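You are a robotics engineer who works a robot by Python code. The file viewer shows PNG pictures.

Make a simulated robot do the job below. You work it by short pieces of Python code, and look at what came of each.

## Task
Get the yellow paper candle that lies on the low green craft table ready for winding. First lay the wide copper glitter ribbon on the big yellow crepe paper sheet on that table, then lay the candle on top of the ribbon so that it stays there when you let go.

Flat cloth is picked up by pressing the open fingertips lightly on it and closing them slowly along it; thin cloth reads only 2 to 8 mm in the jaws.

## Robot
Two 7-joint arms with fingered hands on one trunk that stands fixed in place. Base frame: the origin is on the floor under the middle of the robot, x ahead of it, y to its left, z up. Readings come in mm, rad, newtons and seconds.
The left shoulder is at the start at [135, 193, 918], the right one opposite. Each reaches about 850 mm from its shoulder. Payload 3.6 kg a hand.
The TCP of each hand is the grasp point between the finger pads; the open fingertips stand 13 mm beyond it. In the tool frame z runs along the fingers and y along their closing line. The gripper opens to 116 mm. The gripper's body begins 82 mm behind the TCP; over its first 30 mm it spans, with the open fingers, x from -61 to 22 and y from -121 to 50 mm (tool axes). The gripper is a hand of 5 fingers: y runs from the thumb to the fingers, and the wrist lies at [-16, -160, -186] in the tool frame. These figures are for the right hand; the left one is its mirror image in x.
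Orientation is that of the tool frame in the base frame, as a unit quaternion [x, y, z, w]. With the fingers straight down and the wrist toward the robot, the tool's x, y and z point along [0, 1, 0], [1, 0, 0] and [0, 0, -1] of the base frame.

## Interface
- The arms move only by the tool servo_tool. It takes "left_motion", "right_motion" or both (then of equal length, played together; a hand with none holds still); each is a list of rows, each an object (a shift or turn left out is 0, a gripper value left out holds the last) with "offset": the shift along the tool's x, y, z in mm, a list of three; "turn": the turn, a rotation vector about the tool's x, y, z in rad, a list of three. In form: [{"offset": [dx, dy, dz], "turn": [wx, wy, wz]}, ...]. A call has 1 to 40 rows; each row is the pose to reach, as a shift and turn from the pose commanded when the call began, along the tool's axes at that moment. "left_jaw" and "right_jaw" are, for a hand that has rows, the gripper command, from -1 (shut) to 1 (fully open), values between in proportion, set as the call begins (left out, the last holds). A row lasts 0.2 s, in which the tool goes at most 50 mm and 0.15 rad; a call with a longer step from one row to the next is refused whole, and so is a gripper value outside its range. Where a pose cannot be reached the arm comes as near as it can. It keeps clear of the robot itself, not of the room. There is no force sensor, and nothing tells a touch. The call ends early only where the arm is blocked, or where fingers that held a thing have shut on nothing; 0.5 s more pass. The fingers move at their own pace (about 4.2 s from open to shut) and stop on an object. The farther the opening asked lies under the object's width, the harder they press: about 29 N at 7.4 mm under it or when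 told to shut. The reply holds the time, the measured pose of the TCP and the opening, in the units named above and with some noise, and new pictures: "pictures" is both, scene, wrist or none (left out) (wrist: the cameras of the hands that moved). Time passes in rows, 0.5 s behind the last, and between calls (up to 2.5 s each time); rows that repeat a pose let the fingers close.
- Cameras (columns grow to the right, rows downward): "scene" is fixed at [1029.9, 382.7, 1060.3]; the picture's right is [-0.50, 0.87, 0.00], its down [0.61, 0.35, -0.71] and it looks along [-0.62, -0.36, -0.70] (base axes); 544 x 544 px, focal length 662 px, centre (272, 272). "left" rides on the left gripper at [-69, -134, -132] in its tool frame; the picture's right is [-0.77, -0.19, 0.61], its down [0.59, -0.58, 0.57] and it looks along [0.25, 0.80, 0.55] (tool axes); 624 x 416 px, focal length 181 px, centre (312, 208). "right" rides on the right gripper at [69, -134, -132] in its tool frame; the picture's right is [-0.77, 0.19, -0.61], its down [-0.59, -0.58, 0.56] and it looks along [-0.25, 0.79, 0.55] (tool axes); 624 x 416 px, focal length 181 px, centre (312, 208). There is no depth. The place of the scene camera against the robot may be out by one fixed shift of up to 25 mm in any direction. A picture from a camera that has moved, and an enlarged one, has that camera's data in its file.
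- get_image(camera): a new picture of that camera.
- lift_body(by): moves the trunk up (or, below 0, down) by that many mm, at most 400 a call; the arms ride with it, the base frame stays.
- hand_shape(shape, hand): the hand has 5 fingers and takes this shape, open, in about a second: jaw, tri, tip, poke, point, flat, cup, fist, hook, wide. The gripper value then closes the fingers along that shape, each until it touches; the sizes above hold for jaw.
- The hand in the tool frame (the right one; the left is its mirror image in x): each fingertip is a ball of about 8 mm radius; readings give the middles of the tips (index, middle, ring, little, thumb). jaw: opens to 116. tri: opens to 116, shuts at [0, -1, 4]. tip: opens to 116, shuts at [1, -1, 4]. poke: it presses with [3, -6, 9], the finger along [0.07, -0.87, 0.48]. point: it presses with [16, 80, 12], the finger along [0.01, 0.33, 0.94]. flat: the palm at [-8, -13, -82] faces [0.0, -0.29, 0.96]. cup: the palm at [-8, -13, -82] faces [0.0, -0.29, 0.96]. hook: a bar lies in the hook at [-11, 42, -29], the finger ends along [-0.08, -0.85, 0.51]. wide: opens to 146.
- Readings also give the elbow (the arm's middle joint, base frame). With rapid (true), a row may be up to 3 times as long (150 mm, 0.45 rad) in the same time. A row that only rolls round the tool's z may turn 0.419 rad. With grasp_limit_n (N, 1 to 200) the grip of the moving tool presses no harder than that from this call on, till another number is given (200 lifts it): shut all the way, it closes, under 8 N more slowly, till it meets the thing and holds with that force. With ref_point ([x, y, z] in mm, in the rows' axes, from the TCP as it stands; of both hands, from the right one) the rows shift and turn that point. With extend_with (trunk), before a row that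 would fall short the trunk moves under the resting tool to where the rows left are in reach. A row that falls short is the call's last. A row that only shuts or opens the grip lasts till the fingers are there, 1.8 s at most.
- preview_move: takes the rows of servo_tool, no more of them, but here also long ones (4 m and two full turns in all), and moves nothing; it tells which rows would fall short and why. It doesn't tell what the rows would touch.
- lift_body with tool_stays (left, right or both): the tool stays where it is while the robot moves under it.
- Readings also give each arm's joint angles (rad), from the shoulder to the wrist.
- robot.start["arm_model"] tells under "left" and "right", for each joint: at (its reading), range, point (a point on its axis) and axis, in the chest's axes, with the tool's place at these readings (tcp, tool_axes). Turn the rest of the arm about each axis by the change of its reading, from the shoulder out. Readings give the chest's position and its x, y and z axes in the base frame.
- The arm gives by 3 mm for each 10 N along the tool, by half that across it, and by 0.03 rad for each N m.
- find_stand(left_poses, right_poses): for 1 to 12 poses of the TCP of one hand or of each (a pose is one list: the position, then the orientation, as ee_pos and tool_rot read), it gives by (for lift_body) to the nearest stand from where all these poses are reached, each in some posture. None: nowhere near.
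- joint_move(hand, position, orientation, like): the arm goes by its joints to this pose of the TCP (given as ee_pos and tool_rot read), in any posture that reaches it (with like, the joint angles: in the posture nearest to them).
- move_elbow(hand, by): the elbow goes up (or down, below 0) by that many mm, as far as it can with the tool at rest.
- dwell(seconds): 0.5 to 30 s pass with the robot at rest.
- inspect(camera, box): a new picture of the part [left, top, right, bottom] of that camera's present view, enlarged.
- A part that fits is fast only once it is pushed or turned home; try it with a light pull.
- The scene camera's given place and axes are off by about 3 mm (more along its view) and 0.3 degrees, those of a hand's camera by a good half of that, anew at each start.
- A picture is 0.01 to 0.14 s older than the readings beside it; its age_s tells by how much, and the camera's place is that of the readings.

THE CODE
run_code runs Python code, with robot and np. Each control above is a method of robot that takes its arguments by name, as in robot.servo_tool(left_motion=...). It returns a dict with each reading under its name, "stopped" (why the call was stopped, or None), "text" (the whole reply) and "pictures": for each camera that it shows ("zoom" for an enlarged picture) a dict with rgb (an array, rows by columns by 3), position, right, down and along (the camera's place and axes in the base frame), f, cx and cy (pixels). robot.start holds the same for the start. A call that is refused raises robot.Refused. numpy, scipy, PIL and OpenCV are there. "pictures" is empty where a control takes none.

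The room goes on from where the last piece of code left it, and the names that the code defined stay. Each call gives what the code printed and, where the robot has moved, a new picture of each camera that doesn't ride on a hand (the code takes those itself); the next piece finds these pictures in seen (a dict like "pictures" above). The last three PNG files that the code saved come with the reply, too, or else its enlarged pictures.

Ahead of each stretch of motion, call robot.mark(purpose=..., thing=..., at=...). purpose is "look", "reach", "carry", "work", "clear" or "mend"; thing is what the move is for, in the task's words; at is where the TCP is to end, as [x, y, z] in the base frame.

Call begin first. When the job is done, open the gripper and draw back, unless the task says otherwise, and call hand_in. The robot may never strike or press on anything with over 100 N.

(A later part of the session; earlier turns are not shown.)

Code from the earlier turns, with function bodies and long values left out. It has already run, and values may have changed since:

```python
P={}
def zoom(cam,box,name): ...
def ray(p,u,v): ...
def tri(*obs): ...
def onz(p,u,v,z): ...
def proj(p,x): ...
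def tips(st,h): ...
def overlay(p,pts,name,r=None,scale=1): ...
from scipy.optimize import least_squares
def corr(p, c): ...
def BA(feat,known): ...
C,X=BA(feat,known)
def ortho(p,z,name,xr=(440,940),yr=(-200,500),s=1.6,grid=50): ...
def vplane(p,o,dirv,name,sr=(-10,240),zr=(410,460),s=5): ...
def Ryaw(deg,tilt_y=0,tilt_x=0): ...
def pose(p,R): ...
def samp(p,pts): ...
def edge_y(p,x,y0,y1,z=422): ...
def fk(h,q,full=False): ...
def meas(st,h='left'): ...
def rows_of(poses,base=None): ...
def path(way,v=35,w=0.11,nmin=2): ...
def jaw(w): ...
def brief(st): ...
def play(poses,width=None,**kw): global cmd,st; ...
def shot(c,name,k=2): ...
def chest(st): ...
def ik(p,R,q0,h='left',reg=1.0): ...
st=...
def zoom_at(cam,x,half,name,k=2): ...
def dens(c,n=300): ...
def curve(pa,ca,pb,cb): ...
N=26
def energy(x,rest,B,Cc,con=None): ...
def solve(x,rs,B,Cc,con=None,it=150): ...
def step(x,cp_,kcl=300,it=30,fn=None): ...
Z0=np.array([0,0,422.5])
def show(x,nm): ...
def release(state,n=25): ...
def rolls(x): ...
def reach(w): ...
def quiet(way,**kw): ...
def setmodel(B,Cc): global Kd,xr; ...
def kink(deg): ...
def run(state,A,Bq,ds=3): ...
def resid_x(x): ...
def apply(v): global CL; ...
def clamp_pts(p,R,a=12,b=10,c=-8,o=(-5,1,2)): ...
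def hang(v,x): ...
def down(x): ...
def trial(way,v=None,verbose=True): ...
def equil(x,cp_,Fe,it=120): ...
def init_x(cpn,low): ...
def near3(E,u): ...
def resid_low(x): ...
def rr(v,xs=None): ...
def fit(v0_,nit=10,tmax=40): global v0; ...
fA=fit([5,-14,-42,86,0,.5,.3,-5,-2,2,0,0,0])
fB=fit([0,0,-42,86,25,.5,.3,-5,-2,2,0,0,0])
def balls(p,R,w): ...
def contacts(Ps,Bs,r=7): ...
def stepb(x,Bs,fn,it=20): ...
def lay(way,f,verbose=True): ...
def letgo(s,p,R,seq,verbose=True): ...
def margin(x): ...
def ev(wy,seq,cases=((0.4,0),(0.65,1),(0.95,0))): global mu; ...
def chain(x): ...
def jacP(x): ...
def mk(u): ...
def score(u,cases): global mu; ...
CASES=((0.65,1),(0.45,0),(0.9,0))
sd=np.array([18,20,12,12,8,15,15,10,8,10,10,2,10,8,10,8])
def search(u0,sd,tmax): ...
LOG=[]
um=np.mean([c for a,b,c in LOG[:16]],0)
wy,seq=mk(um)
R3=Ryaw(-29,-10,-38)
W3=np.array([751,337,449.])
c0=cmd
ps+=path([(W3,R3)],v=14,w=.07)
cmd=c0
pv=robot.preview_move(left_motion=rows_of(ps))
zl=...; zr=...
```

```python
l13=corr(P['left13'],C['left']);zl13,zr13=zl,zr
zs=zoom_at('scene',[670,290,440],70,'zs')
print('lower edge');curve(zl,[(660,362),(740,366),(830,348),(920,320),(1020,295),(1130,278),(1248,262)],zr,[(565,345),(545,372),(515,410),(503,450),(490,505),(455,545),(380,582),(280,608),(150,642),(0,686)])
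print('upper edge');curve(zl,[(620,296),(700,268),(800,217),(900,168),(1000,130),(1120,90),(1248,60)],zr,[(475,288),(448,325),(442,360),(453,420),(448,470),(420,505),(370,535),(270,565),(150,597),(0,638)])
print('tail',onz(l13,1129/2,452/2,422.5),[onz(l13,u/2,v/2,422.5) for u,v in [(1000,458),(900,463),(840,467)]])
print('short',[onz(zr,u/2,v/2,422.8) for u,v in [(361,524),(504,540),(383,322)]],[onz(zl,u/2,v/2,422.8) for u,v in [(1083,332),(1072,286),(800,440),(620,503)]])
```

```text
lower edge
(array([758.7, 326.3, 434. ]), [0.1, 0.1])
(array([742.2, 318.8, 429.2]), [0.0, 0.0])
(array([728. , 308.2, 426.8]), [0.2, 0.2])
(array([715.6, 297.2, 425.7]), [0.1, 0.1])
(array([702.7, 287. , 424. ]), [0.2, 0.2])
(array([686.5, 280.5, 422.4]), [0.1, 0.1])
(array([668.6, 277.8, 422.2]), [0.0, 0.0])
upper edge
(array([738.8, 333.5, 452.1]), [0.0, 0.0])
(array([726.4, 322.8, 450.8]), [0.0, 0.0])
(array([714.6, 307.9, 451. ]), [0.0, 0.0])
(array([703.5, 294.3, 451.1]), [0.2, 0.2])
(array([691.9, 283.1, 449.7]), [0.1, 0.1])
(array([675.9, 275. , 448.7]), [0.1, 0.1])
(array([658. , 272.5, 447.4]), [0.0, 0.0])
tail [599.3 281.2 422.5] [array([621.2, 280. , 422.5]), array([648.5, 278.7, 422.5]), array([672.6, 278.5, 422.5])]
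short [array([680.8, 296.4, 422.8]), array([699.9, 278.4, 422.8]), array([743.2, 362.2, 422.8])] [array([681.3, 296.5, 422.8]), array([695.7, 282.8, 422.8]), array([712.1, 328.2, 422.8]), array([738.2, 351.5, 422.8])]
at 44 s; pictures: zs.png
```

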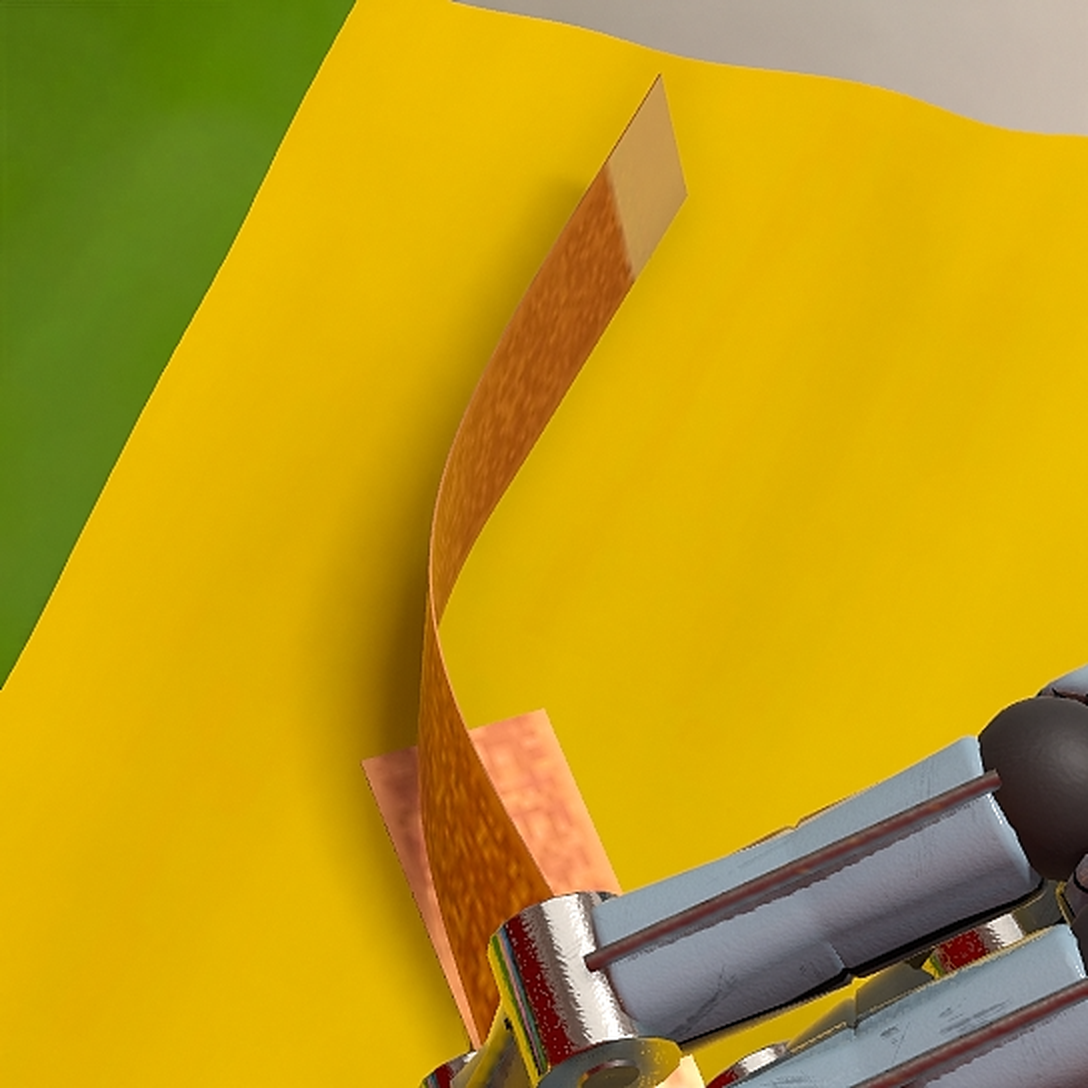

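```python
E1o=np.array([[758.7,326.3,434],[742.2,318.8,429.2],[728,308.2,426.8],[715.6,297.2,425.7],[702.7,287,424],[686.5,280.5,422.5],[668.6,277.8,422.5],[648.5,278.7,422.5],[621.2,280,422.5]])
E0o=np.array([[738.8,333.5,451],[726.4,322.8,449.5],[714.6,307.9,449.5],[703.5,294.3,449.5],[691.9,283.1,448.2],[675.9,275,447.3],[658,272.5,446.6]])
pC,RC=meas(st)
apply(fA[0]);mu=.9
s=lay([([727,243,552],Ryaw(-25,-5,-36)),([745,265,490],Ryaw(-25,-8,-37)),(pC,RC)],fA,False)
def geo(x):
    Ps=chain(x)[0]+Z0;E0=Ps[:,[0,2]].reshape(-1,3);E1=Ps[:,[1,3]].reshape(-1,3)
    r=list(Ps[0,1]-[599.3,281.2,422.5])+list(Ps[-1,2]-[681,296.4,422.5])+list(Ps[-1,3]-[699.3,279,422.5])
    for u in E1o: r+=list(near3(E1[:34],u)[0])
    for u in E0o: r+=list(near3(E0[:34],u)[0])
    r+=list(near3(E0[38:],np.array([712.1,328.8,422.8]))[0])+list(near3(E0[38:],np.array([732,350,424.]))[0])
    return np.concatenate([r,np.diff(x[6:5+N])*4,np.diff(x[5+N:])*10,x[5+N:]*4,np.minimum(Ps[...,2]-422.5,0).ravel()])
g=least_squares(geo,s[0],max_nfev=60);xC=g.x;print(g.cost);show(xC,'now');print(np.degrees(xC[6:5+N]).round(),np.degrees(xC[5+N:]).round())
Ps=chain(xC)[0]+Z0;print(((Ps[12:19].mean(1)-pC)@RC).round(1))
KI=int(np.argmin(np.linalg.norm((Ps.mean(1)-pC)@RC-[-5,-2,3],axis=1)));print(KI)
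locC=(Ps[KI]-pC)@RC
def clamp_pts(p,R,**k): return p+locC@R.T
def cont(way,B,Cc,verbose=True):
    setmodel(B,Cc);kink(np.degrees(xC[5+KI+1]));s=(xC,None);prev=(pC,RC)
    for w in [prev]+way:
        s=run(s,prev,w,ds=2);prev=w
        if verbose: show(s[0],str(np.round(w[0]).tolist()))
    return s
opts={'draw':[([764,352,448],R3)],'left':[([750,365,448],R3)],'yaw':[([750,352,448],Ryaw(-42,0,-38))],'yaw2':[([748,350,448],Ryaw(-38,-8,-38))],'up':[([752,350,468],Ryaw(-38,-8,-38)),([750,350,447],Ryaw(-38,-8,-38))],'tilt':[([757,350,446],Ryaw(-45,10,-38))],'tilt2':[([760,350,446],Ryaw(-52,20,-38))]}
for k,wy in opts.items():
    print('==',k,[reach(w) for w in wy])
    for B,Cc,mu in [(2.5e4,1.2e5,.9),(4e4,1.2e5,.9),(3e4,6e4,.7)]:
        s=cont(wy,B,Cc,False);show(s[0],f'{B} {Cc} {mu}')
for B,Cc,mu in [(2.5e4,1.2e5,.9),(4e4,1.2e5,.9),(3e4,6e4,.7)]: cont([],B,Cc)
```

```text
21.495739758488835
now tail [599. 278.  12.] s72 [671. 276.  12.] apex [749. 348.   3.] end [690. 288.   0.] roll [104, 97, 63, 50, 116, -165, -179]
[  1.   0.  -1.  -0.   4.   9.  12.  13.  11.   2.  -3.  -7. -10.  -3.
  22.  49.  65.  48.  15.   7.  -1.  -4.  -4.  -2.  -0.] [ 0.  0. -0. -1. -2. -3. -5. -7. -7. -6. -7. -7. -5. -3. -6. -7.  2. 13.
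 14. 13.  9.  3. -2. -5. -6.]
[[-25.  -12.5   5.4]
 [-14.2  -7.4   5.1]
 [ -4.   -1.2   4.9]
 [  6.9   3.2   4.8]
 [ 17.5   0.8   5.5]
 [ 20.9  -8.5   7.7]
 [ 14.5 -17.   10.1]]
14
== draw [np.float64(593.0)]
25000.0 120000.0 0.9 tail [612. 269.  12.] s72 [682. 288.  12.] apex [751. 353.   4.] end [687. 299.   0.] roll [110, 100, 64, 49, 144, 173, 177]
40000.0 120000.0 0.9 tail [613. 265.  11.] s72 [682. 287.  12.] apex [751. 354.   3.] end [684. 304.  -0.] roll [113, 102, 65, 48, 145, 175, 179]
30000.0 60000.0 0.7 tail [619. 253.   9.] s72 [683. 286.  11.] apex [752. 355.   2.] end [685. 306.  -0.] roll [133, 113, 70, 49, 147, 179, 179]
== left [np.float64(591.0)]
25000.0 120000.0 0.9 tail [596. 286.  -0.] s72 [660. 318.  -0.] apex [744. 368.   3.] end [687. 307.  -0.] roll [0, 0, 26, 48, 140, 176, 179]
40000.0 120000.0 0.9 tail [599. 280.  -0.] s72 [661. 314.   0.] apex [744. 367.   2.] end [688. 306.  -0.] roll [0, 2, 29, 48, 142, 177, 179]
30000.0 60000.0 0.7 tail [600. 276.  -0.] s72 [662. 312.   0.] apex [744. 364.   1.] end [688. 302.  -0.] roll [0, 2, 29, 48, 155, 179, 179]
== yaw [np.float64(600.0)]
25000.0 120000.0 0.9 tail [600. 280.  12.] s72 [669. 289.  12.] apex [745. 354.   3.] end [687. 294.  -0.] roll [92, 74, 43, 52, 142, 177, 179]
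40000.0 120000.0 0.9 tail [599. 275.  12.] s72 [668. 291.  12.] apex [746. 356.   2.] end [685. 299.  -0.] roll [90, 68, 40, 52, 142, 179, 179]
30000.0 60000.0 0.7 tail [593. 279.  -0.] s72 [659. 308.  -0.] apex [747. 357.   1.] end [685. 301.  -0.] roll [0, 0, 24, 52, 138, 179, 179]
== yaw2 [np.float64(607.0)]
25000.0 120000.0 0.9 tail [599. 280.  12.] s72 [669. 285.  13.] apex [746. 352.   2.] end [686. 294.  -0.] roll [94, 80, 55, 49, 145, 179, 179]
40000.0 120000.0 0.9 tail [598. 275.  12.] s72 [667. 287.  12.] apex [747. 353.   1.] end [684. 299.  -0.] roll [94, 77, 53, 49, 146, 179, 179]
30000.0 60000.0 0.7 tail [598. 269.  12.] s72 [666. 289.  12.] apex [748. 353.   0.] end [683. 301.  -0.] roll [95, 71, 52, 49, 150, 179, 179]
== up [np.float64(600.0), np.float64(609.0)]
25000.0 120000.0 0.9 tail [592. 290.  -0.] s72 [658. 319.   2.] apex [759. 373.   7.] end [692. 323.   4.] roll [0, 10, 40, 51, 66, 157, 161]
40000.0 120000.0 0.9 tail [589. 286.  -0.] s72 [656. 314.   1.] apex [758. 372.   5.] end [690. 323.   2.] roll [0, 7, 33, 51, 66, 165, 169]
30000.0 60000.0 0.7 tail [591. 282.  -0.] s72 [656. 311.   1.] apex [756. 367.   2.] end [691. 314.  -0.] roll [0, 3, 32, 50, 72, 179, 179]
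== tilt [np.float64(588.0)]
25000.0 120000.0 0.9 tail [607. 275.  12.] s72 [678. 288.  12.] apex [748. 353.   4.] end [687. 295.   0.] roll [88, 77, 31, 55, 138, 174, 178]
40000.0 120000.0 0.9 tail [609. 267.  12.] s72 [679. 285.  12.] apex [749. 355.   3.] end [685. 301.  -0.] roll [100, 94, 49, 55, 137, 176, 179]
30000.0 60000.0 0.7 tail [605. 270.  -0.] s72 [669. 303.  -0.] apex [753. 361.   3.] end [686. 311.  -0.] roll [0, 0, 12, 56, 121, 179, 179]
== tilt2 [np.float64(590.0)]
25000.0 120000.0 0.9 tail [608. 274.  -0.] s72 [672. 305.  -0.] apex [752. 358.   5.] end [691. 301.   1.] roll [0, 0, 6, 58, 125, 169, 173]
40000.0 120000.0 0.9 tail [609. 271.  -0.] s72 [673. 304.  -0.] apex [754. 362.   5.] end [689. 308.   1.] roll [0, 0, 7, 58, 117, 170, 174]
30000.0 60000.0 0.7 tail [610. 269.  -0.] s72 [673. 302.  -0.] apex [754. 361.   4.] end [688. 310.  -0.] roll [0, 0, 5, 58, 120, 178, 179]
[753.0, 337.0, 448.0] tail [599. 277.  12.] s72 [671. 276.  12.] apex [750. 348.   3.] end [685. 295.  -0.] roll [105, 97, 63, 49, 120, 176, 179]
[753.0, 337.0, 448.0] tail [599. 272.  12.] s72 [670. 275.  12.] apex [750. 350.   2.] end [682. 301.  -0.] roll [107, 98, 64, 49, 119, 178, 179]
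[753.0, 337.0, 448.0] tail [599. 265.  11.] s72 [670. 275.  12.] apex [750. 349.   1.] end [681. 302.  -0.] roll [115, 100, 64, 49, 120, 179, 179]
at 44 s; pictures: none, as the robot has not moved
```

```python
R4=Ryaw(-37,-2,-38);W4=np.array([747,363,450.5])
for B,Cc,mu in [(2.5e4,1.2e5,1.1),(4e4,1.2e5,.9),(3e4,6e4,.7)]:
    s=cont([(W4+[1.5,0,-1.2],R4)],B,Cc,False);show(s[0],'')
ps=path([(W4,R4)],v=8,w=.05)
pv=robot.preview_move(left_motion=rows_of(ps));print(len(ps),pv['text'])
if 'every row' in pv['text']:
    robot.mark(purpose='mend',thing='wide copper glitter ribbon',at=W4.tolist())
    play(ps)
    zl=zoom_at('left',[715,350,440],70,'zl');zs=zoom_at('scene',[670,310,440],70,'zs');zr=zoom_at('right',[690,320,440],70,'zr')
```

```text
tail [601. 281.  11.] s72 [668. 301.  12.] apex [742. 363.   4.] end [691. 297.  -0.] roll [87, 61, 40, 51, 141, 174, 178]
 tail [597. 280.  -0.] s72 [660. 314.   0.] apex [745. 372.   3.] end [686. 313.  -0.] roll [0, 1, 29, 51, 122, 176, 179]
 tail [599. 276.  -0.] s72 [661. 312.   0.] apex [744. 365.   2.] end [688. 302.  -0.] roll [0, 1, 30, 51, 146, 179, 179]
5 every row is in reach
left fingertips at the last pose, as now bent (base frame): [[745.0, 353.0, 448.0], [756.0, 367.0, 447.0], [764.0, 384.0, 451.0], [769.0, 402.0, 463.0], [743.0, 366.0, 442.0]]
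stopped None t 45.3
{'left_ee_pos': [747.0, 362.1, 450.5], 'left_tool_rot': [0.848, 0.417, 0.132, 0.3], 'left_width': 0.2, 'left_fingertips': [[-9.2, 1.9, 5.2], [9.5, 1.6, 5.1], [28.0, 0.6, -0.9], [44.2, 3.8, -17.2], [-0.3, -8.0, 2.6]], 'left_joint angles': [0.962, 1.079, -0.663, 0.689, 0.12, 1.038, 1.009], 'left_elbow': [346.0, 421.9, 647.6]}
tips [[745.0, 351.9, 447.8], [756.3, 366.8, 447.2], [764.2, 384.2, 450.8], [768.5, 401.9, 465.2], [743.0, 364.6, 443.5]]
err [ 0.  -0.9  0. ] [-0.001 -0.004  0.001]
at 45 s; pictures: scene, zl.png, zs.png, zr.png
```

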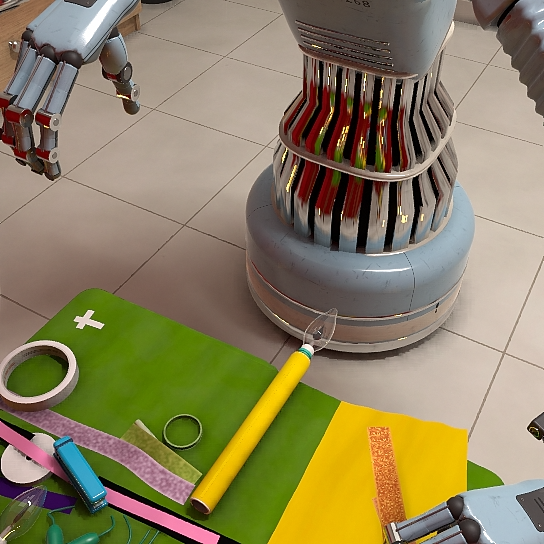

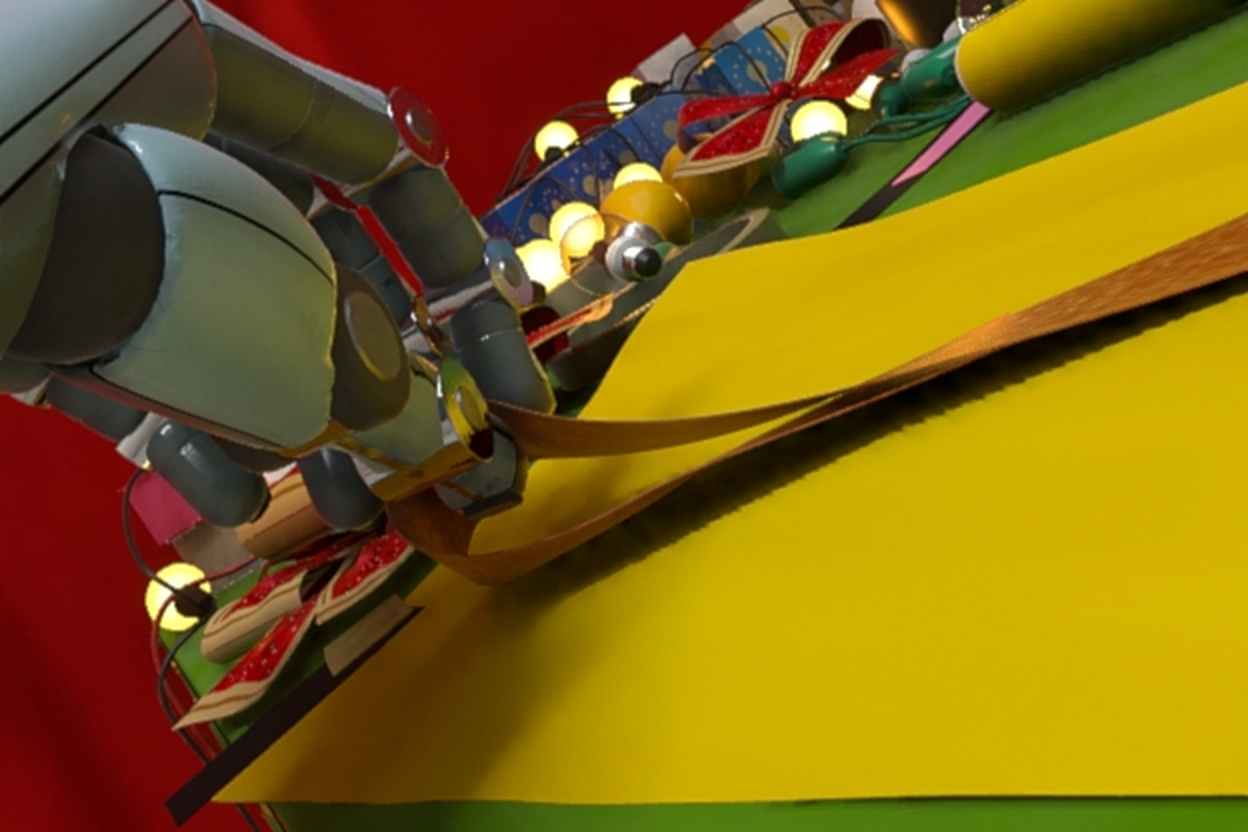

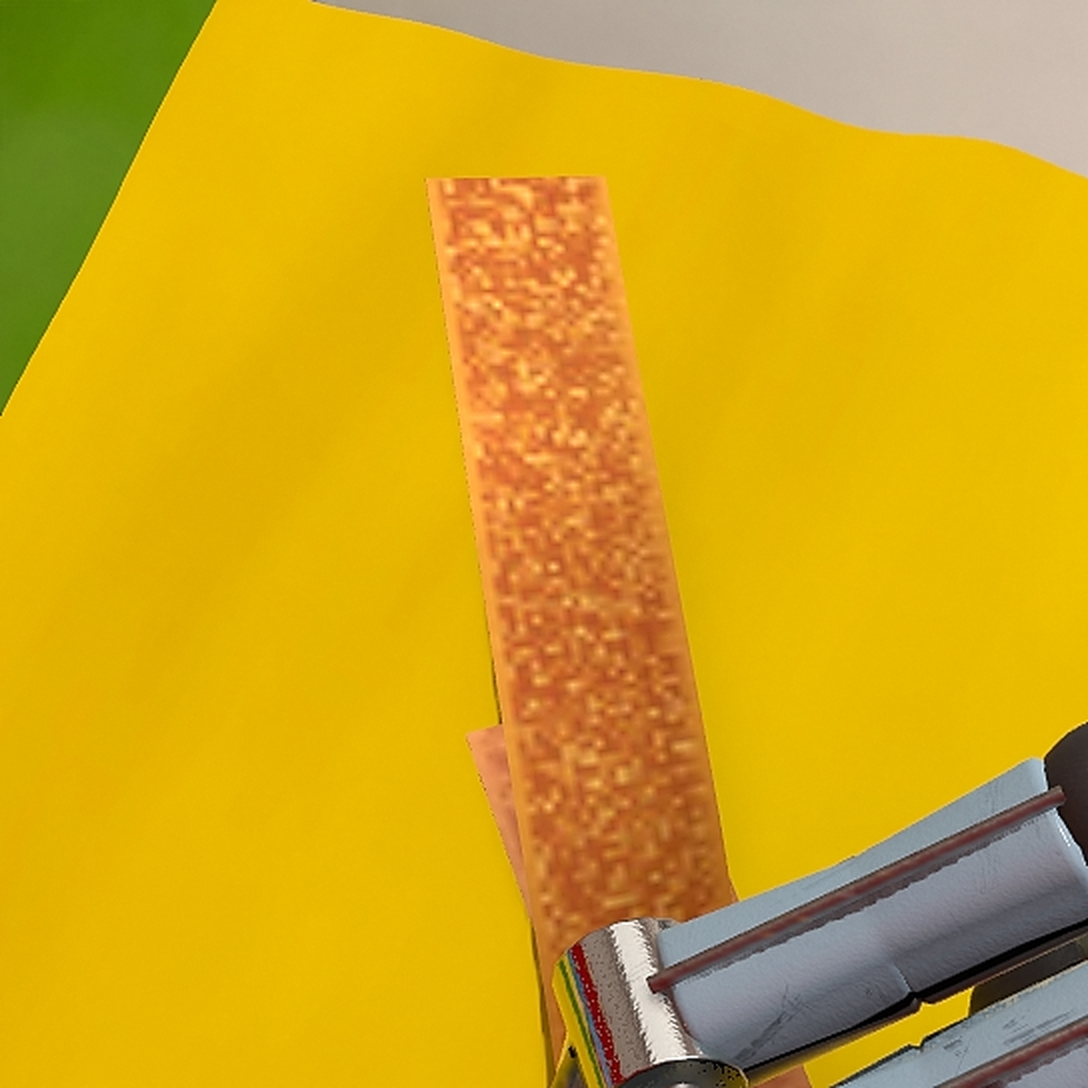

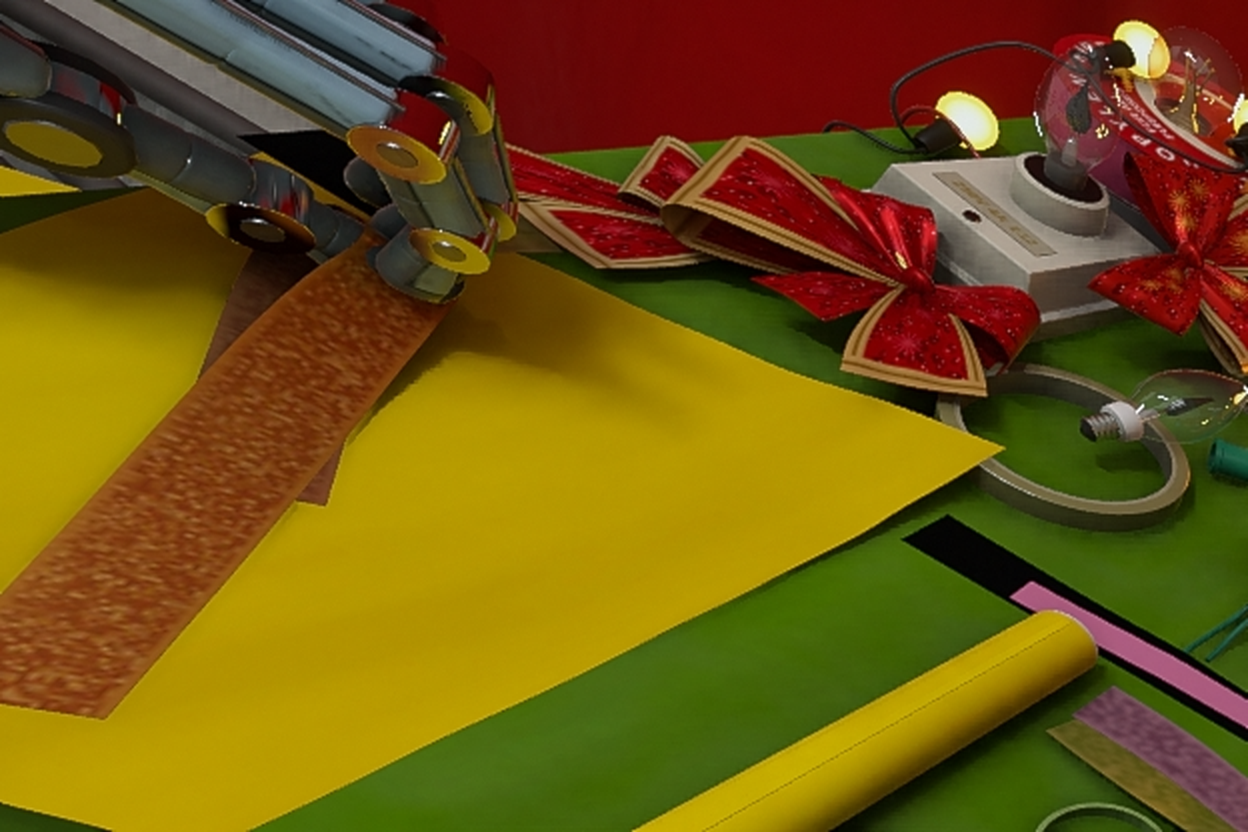

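```python
robot.mark(purpose='clear',thing='wide copper glitter ribbon',at=[725,380,490])
play([(W4+np.array([-3,4,-.5])*k/4,R4) for k in range(1,5)],width=22,grasp_limit_n=5)
zl=zoom_at('left',[715,350,440],70,'zl');zr=zoom_at('right',[690,320,440],70,'zr')
```

```text
stopped None t 46.4
{'left_ee_pos': [744.4, 367.0, 451.3], 'left_tool_rot': [0.848, 0.416, 0.131, 0.3], 'left_width': 11.5, 'left_fingertips': [[-9.1, 18.6, 5.1], [9.2, 18.8, 5.1], [27.4, 18.6, -1.6], [43.8, 22.4, -17.4], [-0.5, -18.5, 6.3]], 'left_joint angles': [0.955, 1.082, -0.661, 0.686, 0.122, 1.051, 1.011], 'left_elbow': [346.1, 423.0, 647.9]}
tips [[752.8, 349.0, 459.0], [764.3, 363.3, 458.7], [772.3, 380.3, 463.3], [777.4, 397.7, 477.6], [735.5, 372.8, 434.9]]
err [0.4 0.  1.3] [-0.002 -0.003 -0.001]
at 49 s; pictures: scene, zl.png, zr.png
```

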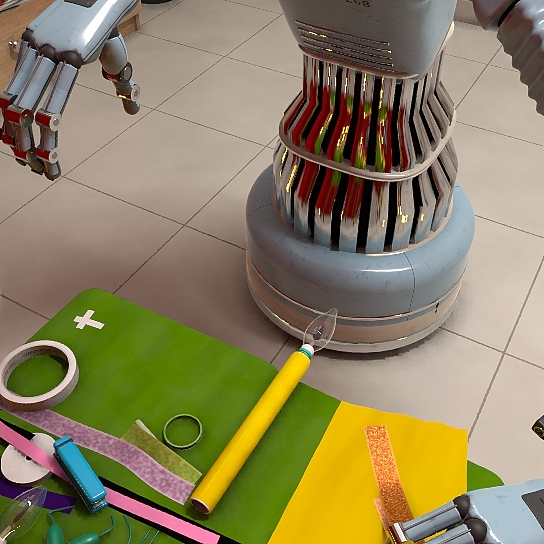

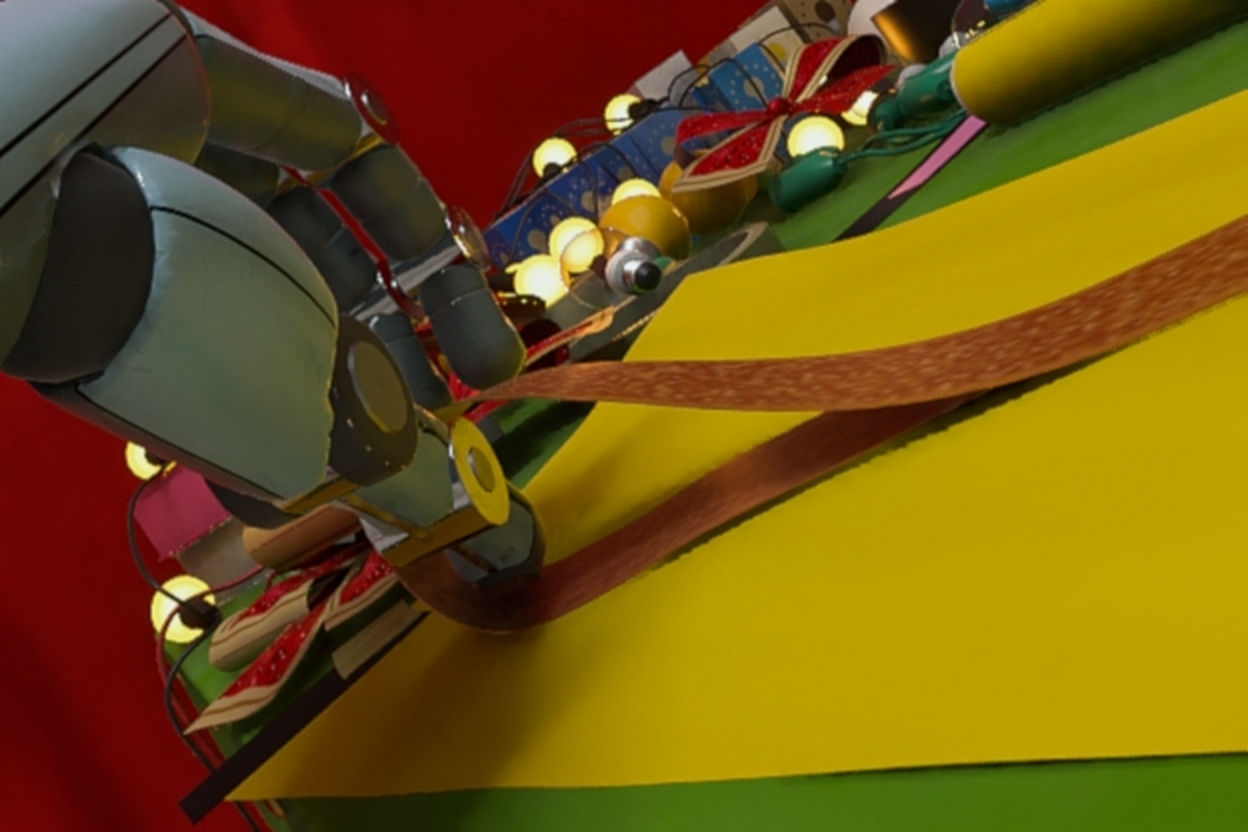

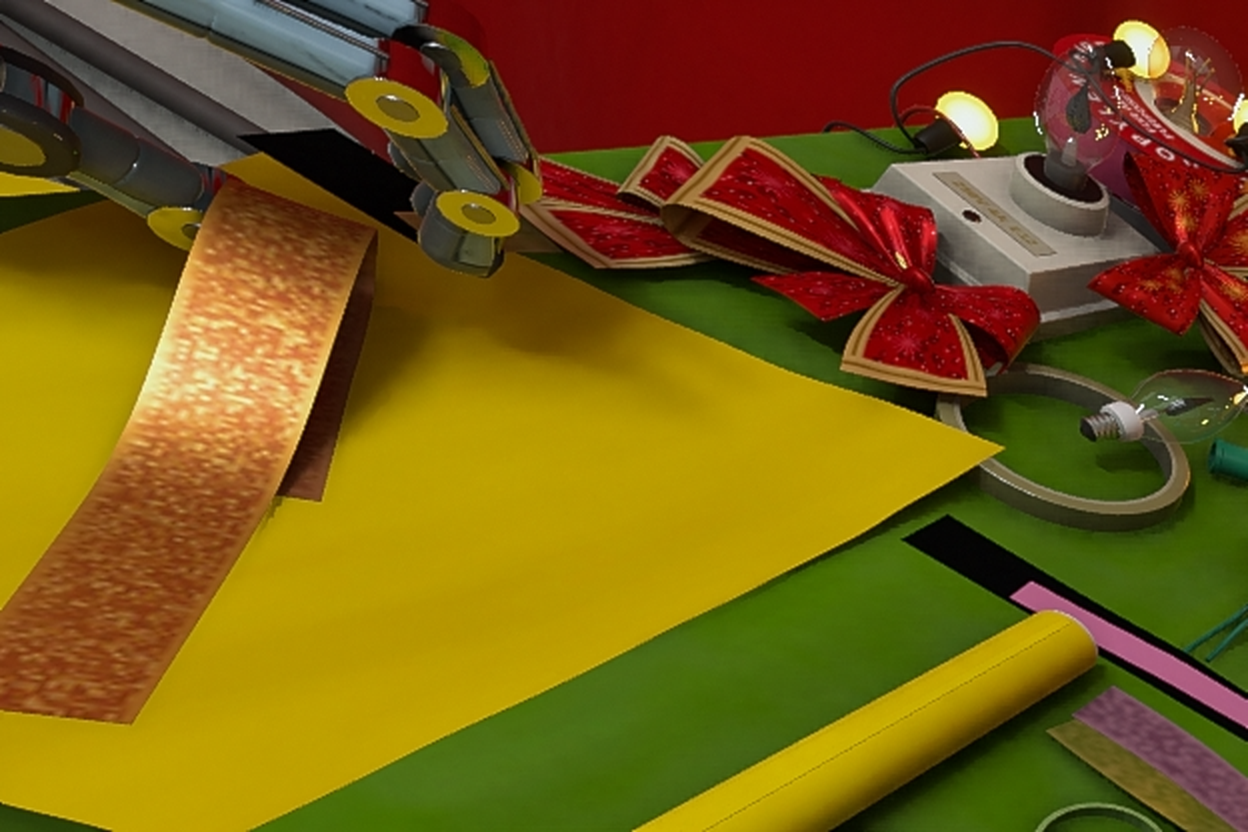

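```python
b=np.array([-.68,.73,0]);p0=cmd[0]
ps=[(p0+b*d+[0,0,z],R4) for d,z in [(2,3),(5,6),(8,8.5),(12,11),(16,14),(20,19),(23,27),(24,38),(24,50),(23,58)]]
pv=robot.preview_move(left_motion=rows_of(ps));print(pv['text'])
if 'every row' in pv['text']:
    robot.mark(purpose='clear',thing='wide copper glitter ribbon',at=ps[-1][0].tolist())
    play(ps,width=54,grasp_limit_n=10)
    zl=zoom_at('left',[700,340,430],90,'zl');zs=zoom_at('scene',[670,310,440],90,'zs');zr=zoom_at('right',[690,320,440],70,'zr')
```

```text
every row is in reach
left fingertips at the last pose, as now bent (base frame): [[737.0, 366.0, 516.0], [748.0, 380.0, 515.0], [757.0, 396.0, 519.0], [762.0, 414.0, 534.0], [719.0, 390.0, 491.0]]
stopped None t 53.6
{'left_ee_pos': [726.7, 384.5, 508.9], 'left_tool_rot': [0.848, 0.417, 0.131, 0.299], 'left_width': 53.7, 'left_fingertips': [[-9.3, 34.4, 4.1], [9.3, 35.4, 5.3], [27.3, 35.4, -0.4], [44.6, 38.3, -15.6], [0.0, -35.3, 4.9]], 'left_joint angles': [0.808, 1.279, -0.578, 0.977, 0.199, 0.941, 1.049], 'left_elbow': [307.8, 464.0, 690.4]}
tips [[744.5, 359.3, 527.1], [757.2, 372.9, 526.3], [765.6, 389.4, 530.3], [771.0, 407.6, 543.6], [706.8, 399.3, 483.3]]
err [-1.7  0.7  0.9] [-0.001 -0.001  0.001]
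at 54 s; pictures: scene, zl.png, zs.png, zr.png
```

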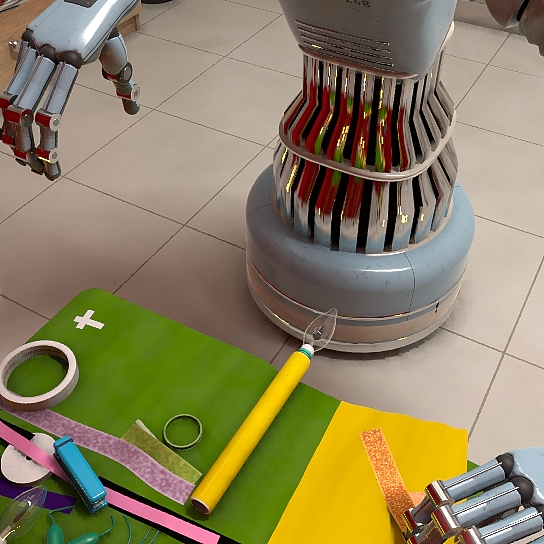

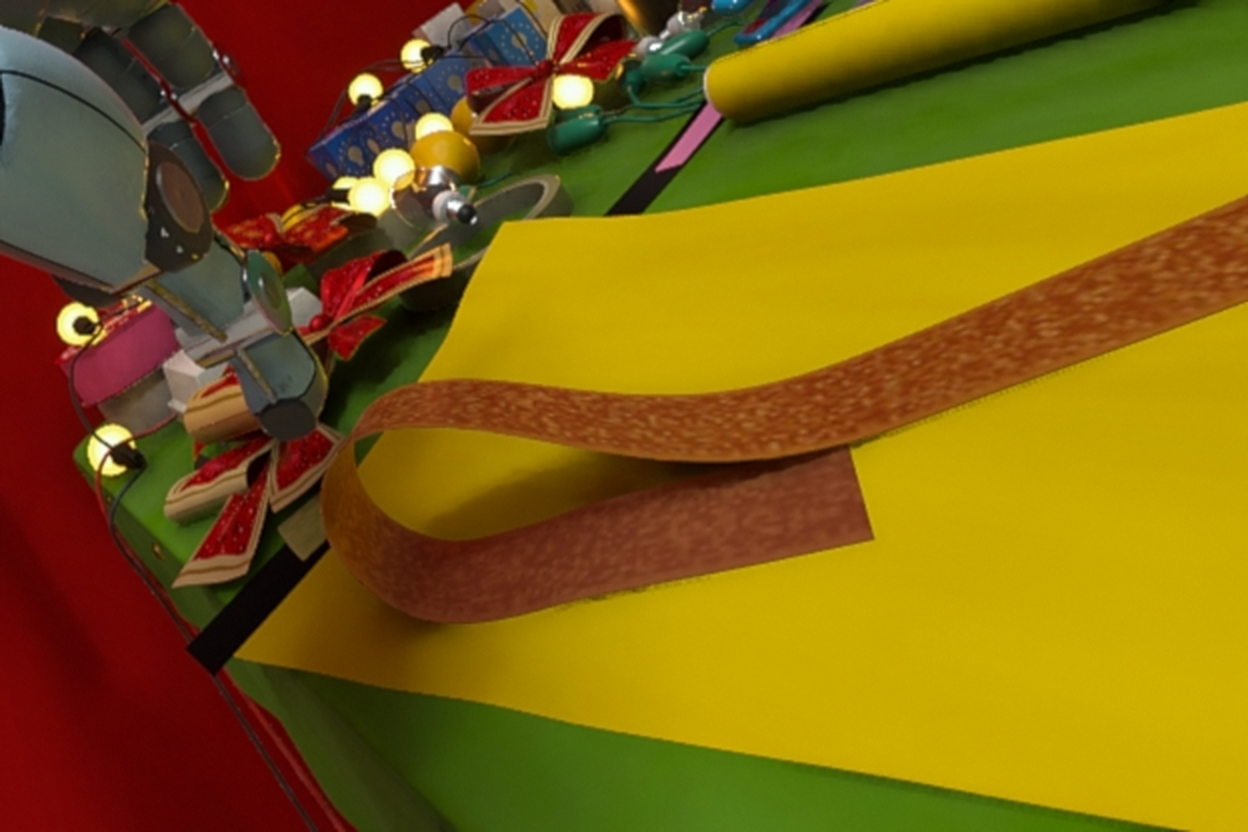

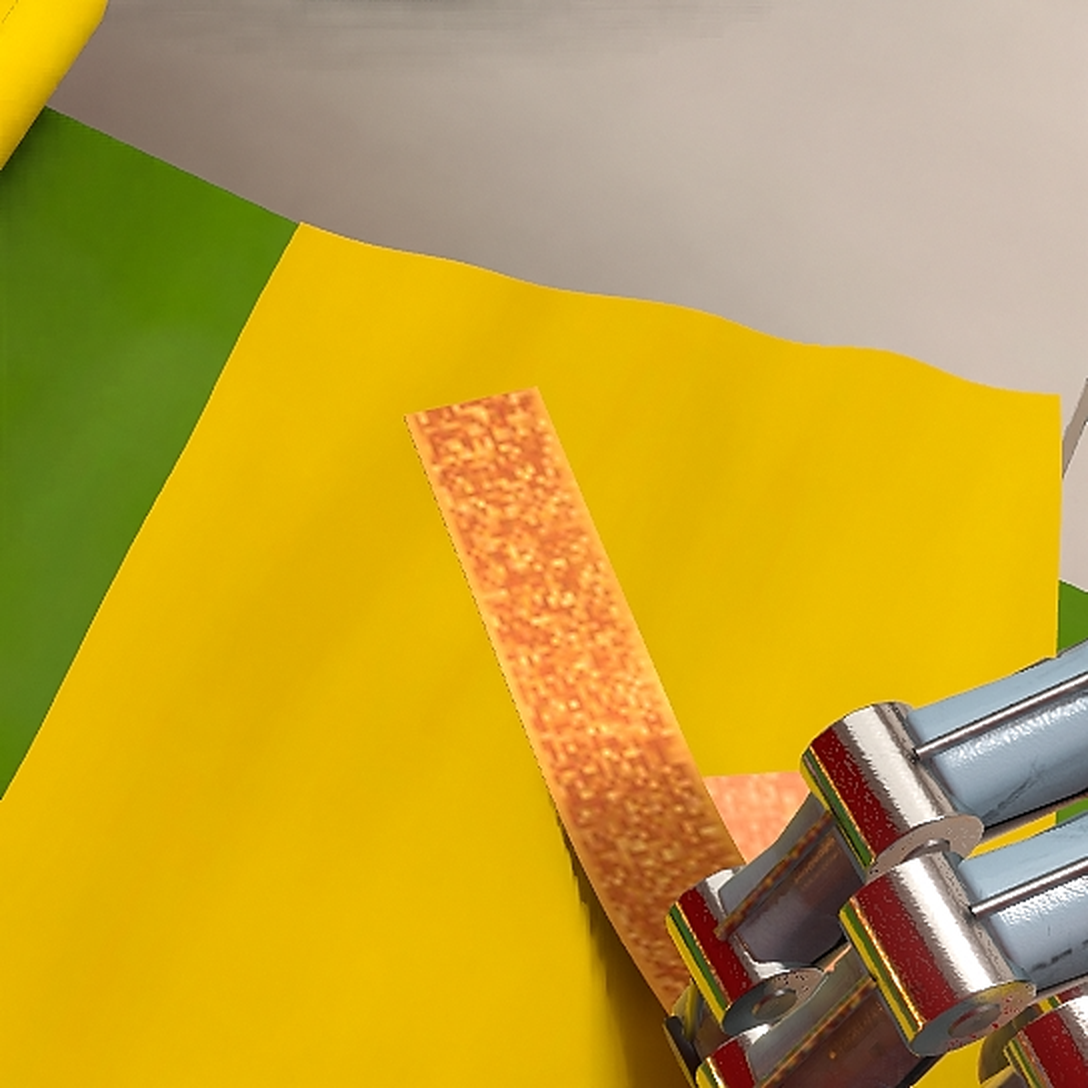

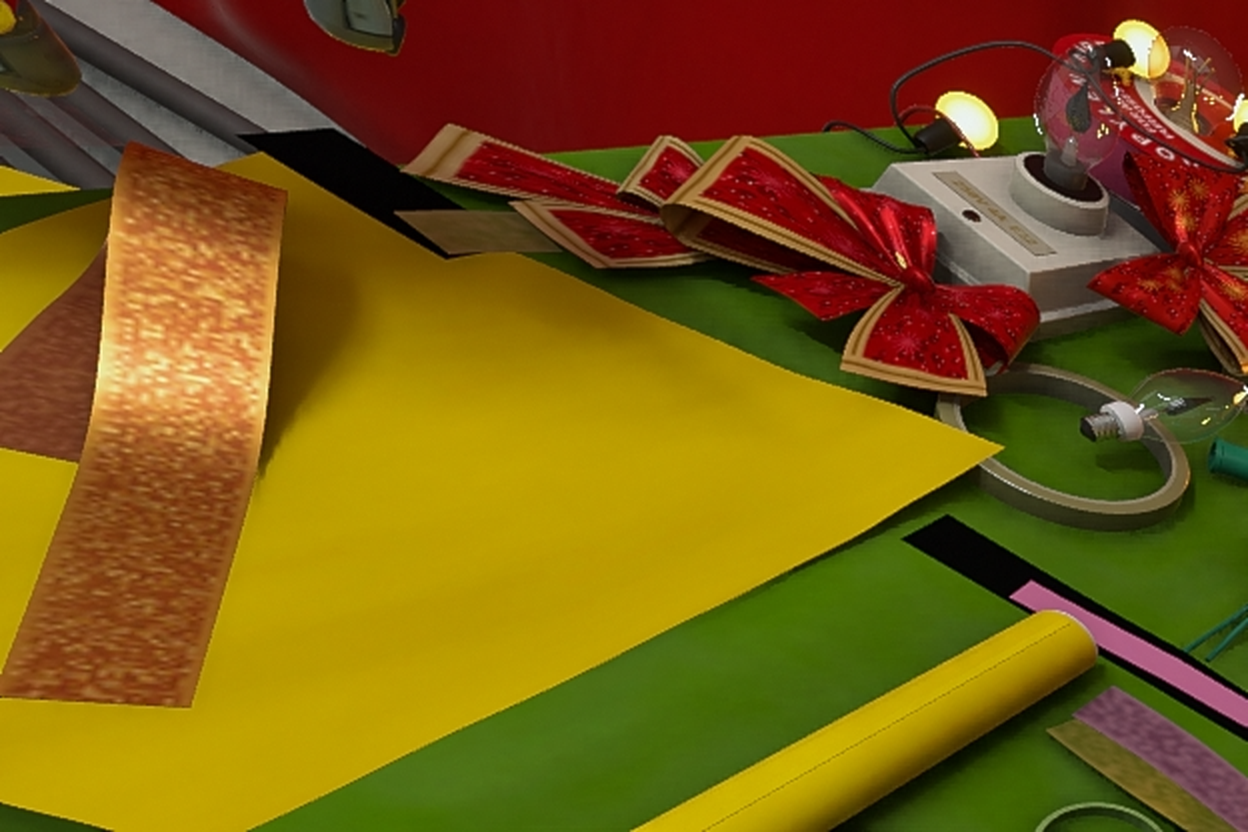

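```python
print('tail',[onz(zs,u/2,v/2,422.8).tolist() for u,v in [(405,416),(538,386),(545,790),(690,750)]])
print('right',[onz(zr,u/2,v/2,422.8).tolist() for u,v in [(192,708),(258,478),(78,462)]])
print('left',[onz(zl,u/2,v/2,422.8).tolist() for u,v in [(873,539),(850,446),(560,604),(460,623)]])
TC=7;Rc_=Ryaw(-90,TC);Gc=np.array([640,160.2,440.])
ps=path([([700,320,530],Ryaw(-55,3,-24)),([650,185,515],Ryaw(-84,TC,-4)),(Gc+[0,0,40],Rc_)],v=32,w=.12)
ext=[(Gc,Rc_),(Gc+[0,0,40],Rc_),([655,295,480],Ryaw(-80,TC)),([655,295,441],Ryaw(-80,TC)),([655,295,540],Ryaw(-80,TC))]
pv=robot.preview_move(left_motion=rows_of(ps+ext));print(len(ps),pv['text'])
if 'every row' in pv['text']:
    robot.mark(purpose='reach',thing='yellow paper candle',at=Gc.tolist())
    play(ps)
    zl=zoom_at('left',Gc,90,'zl');zs=zoom_at('scene',[660,240,440],130,'zs')
    P['r14']=robot.get_image(camera='right')['pictures']['right'];P['l14']=robot.get_image(camera='left')['pictures']['left']
    zr=zoom_at('right',[680,240,440],100,'zr')
```

```text
tail [[615.3, 260.4, 422.8], [597.1, 278.9, 422.8], [669.7, 312.0, 422.8], [650.4, 330.6, 422.8]]
right [[616.2, 260.3, 422.8], [676.9, 318.5, 422.8], [655.7, 335.2, 422.8]]
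left [[643.6, 352.5, 422.8], [656.3, 333.2, 422.8], [689.6, 383.4, 422.8], [709.4, 396.1, 422.8]]
15 every row is in reach
left fingertips at the last pose, as now bent (base frame): [[653.0, 260.0, 534.0], [671.0, 262.0, 536.0], [687.0, 265.0, 544.0], [703.0, 265.0, 561.0], [650.0, 330.0, 535.0]]
stopped None t 57.0
{'left_ee_pos': [640.7, 159.1, 480.3], 'left_tool_rot': [0.998, 0.0, 0.062, 0.002], 'left_width': 53.7, 'left_fingertips': [[-9.3, 34.4, 4.1], [9.3, 35.4, 5.3], [27.3, 35.4, -0.4], [44.5, 38.4, -17.1], [0.0, -35.3, 4.9]], 'left_joint angles': [1.436, 1.365, -1.154, 1.559, -0.77, 0.846, 1.583], 'left_elbow': [388.2, 442.4, 766.8]}
tips [[632.0, 124.7, 475.2], [650.6, 123.7, 476.3], [667.7, 123.7, 484.2], [682.7, 120.8, 502.9], [641.3, 194.4, 475.3]]
err [ 0.7 -1.1  0.3] [-0.004 -0.002 -0.   ]
at 57 s; pictures: scene, zl.png, zs.png, zr.png
```

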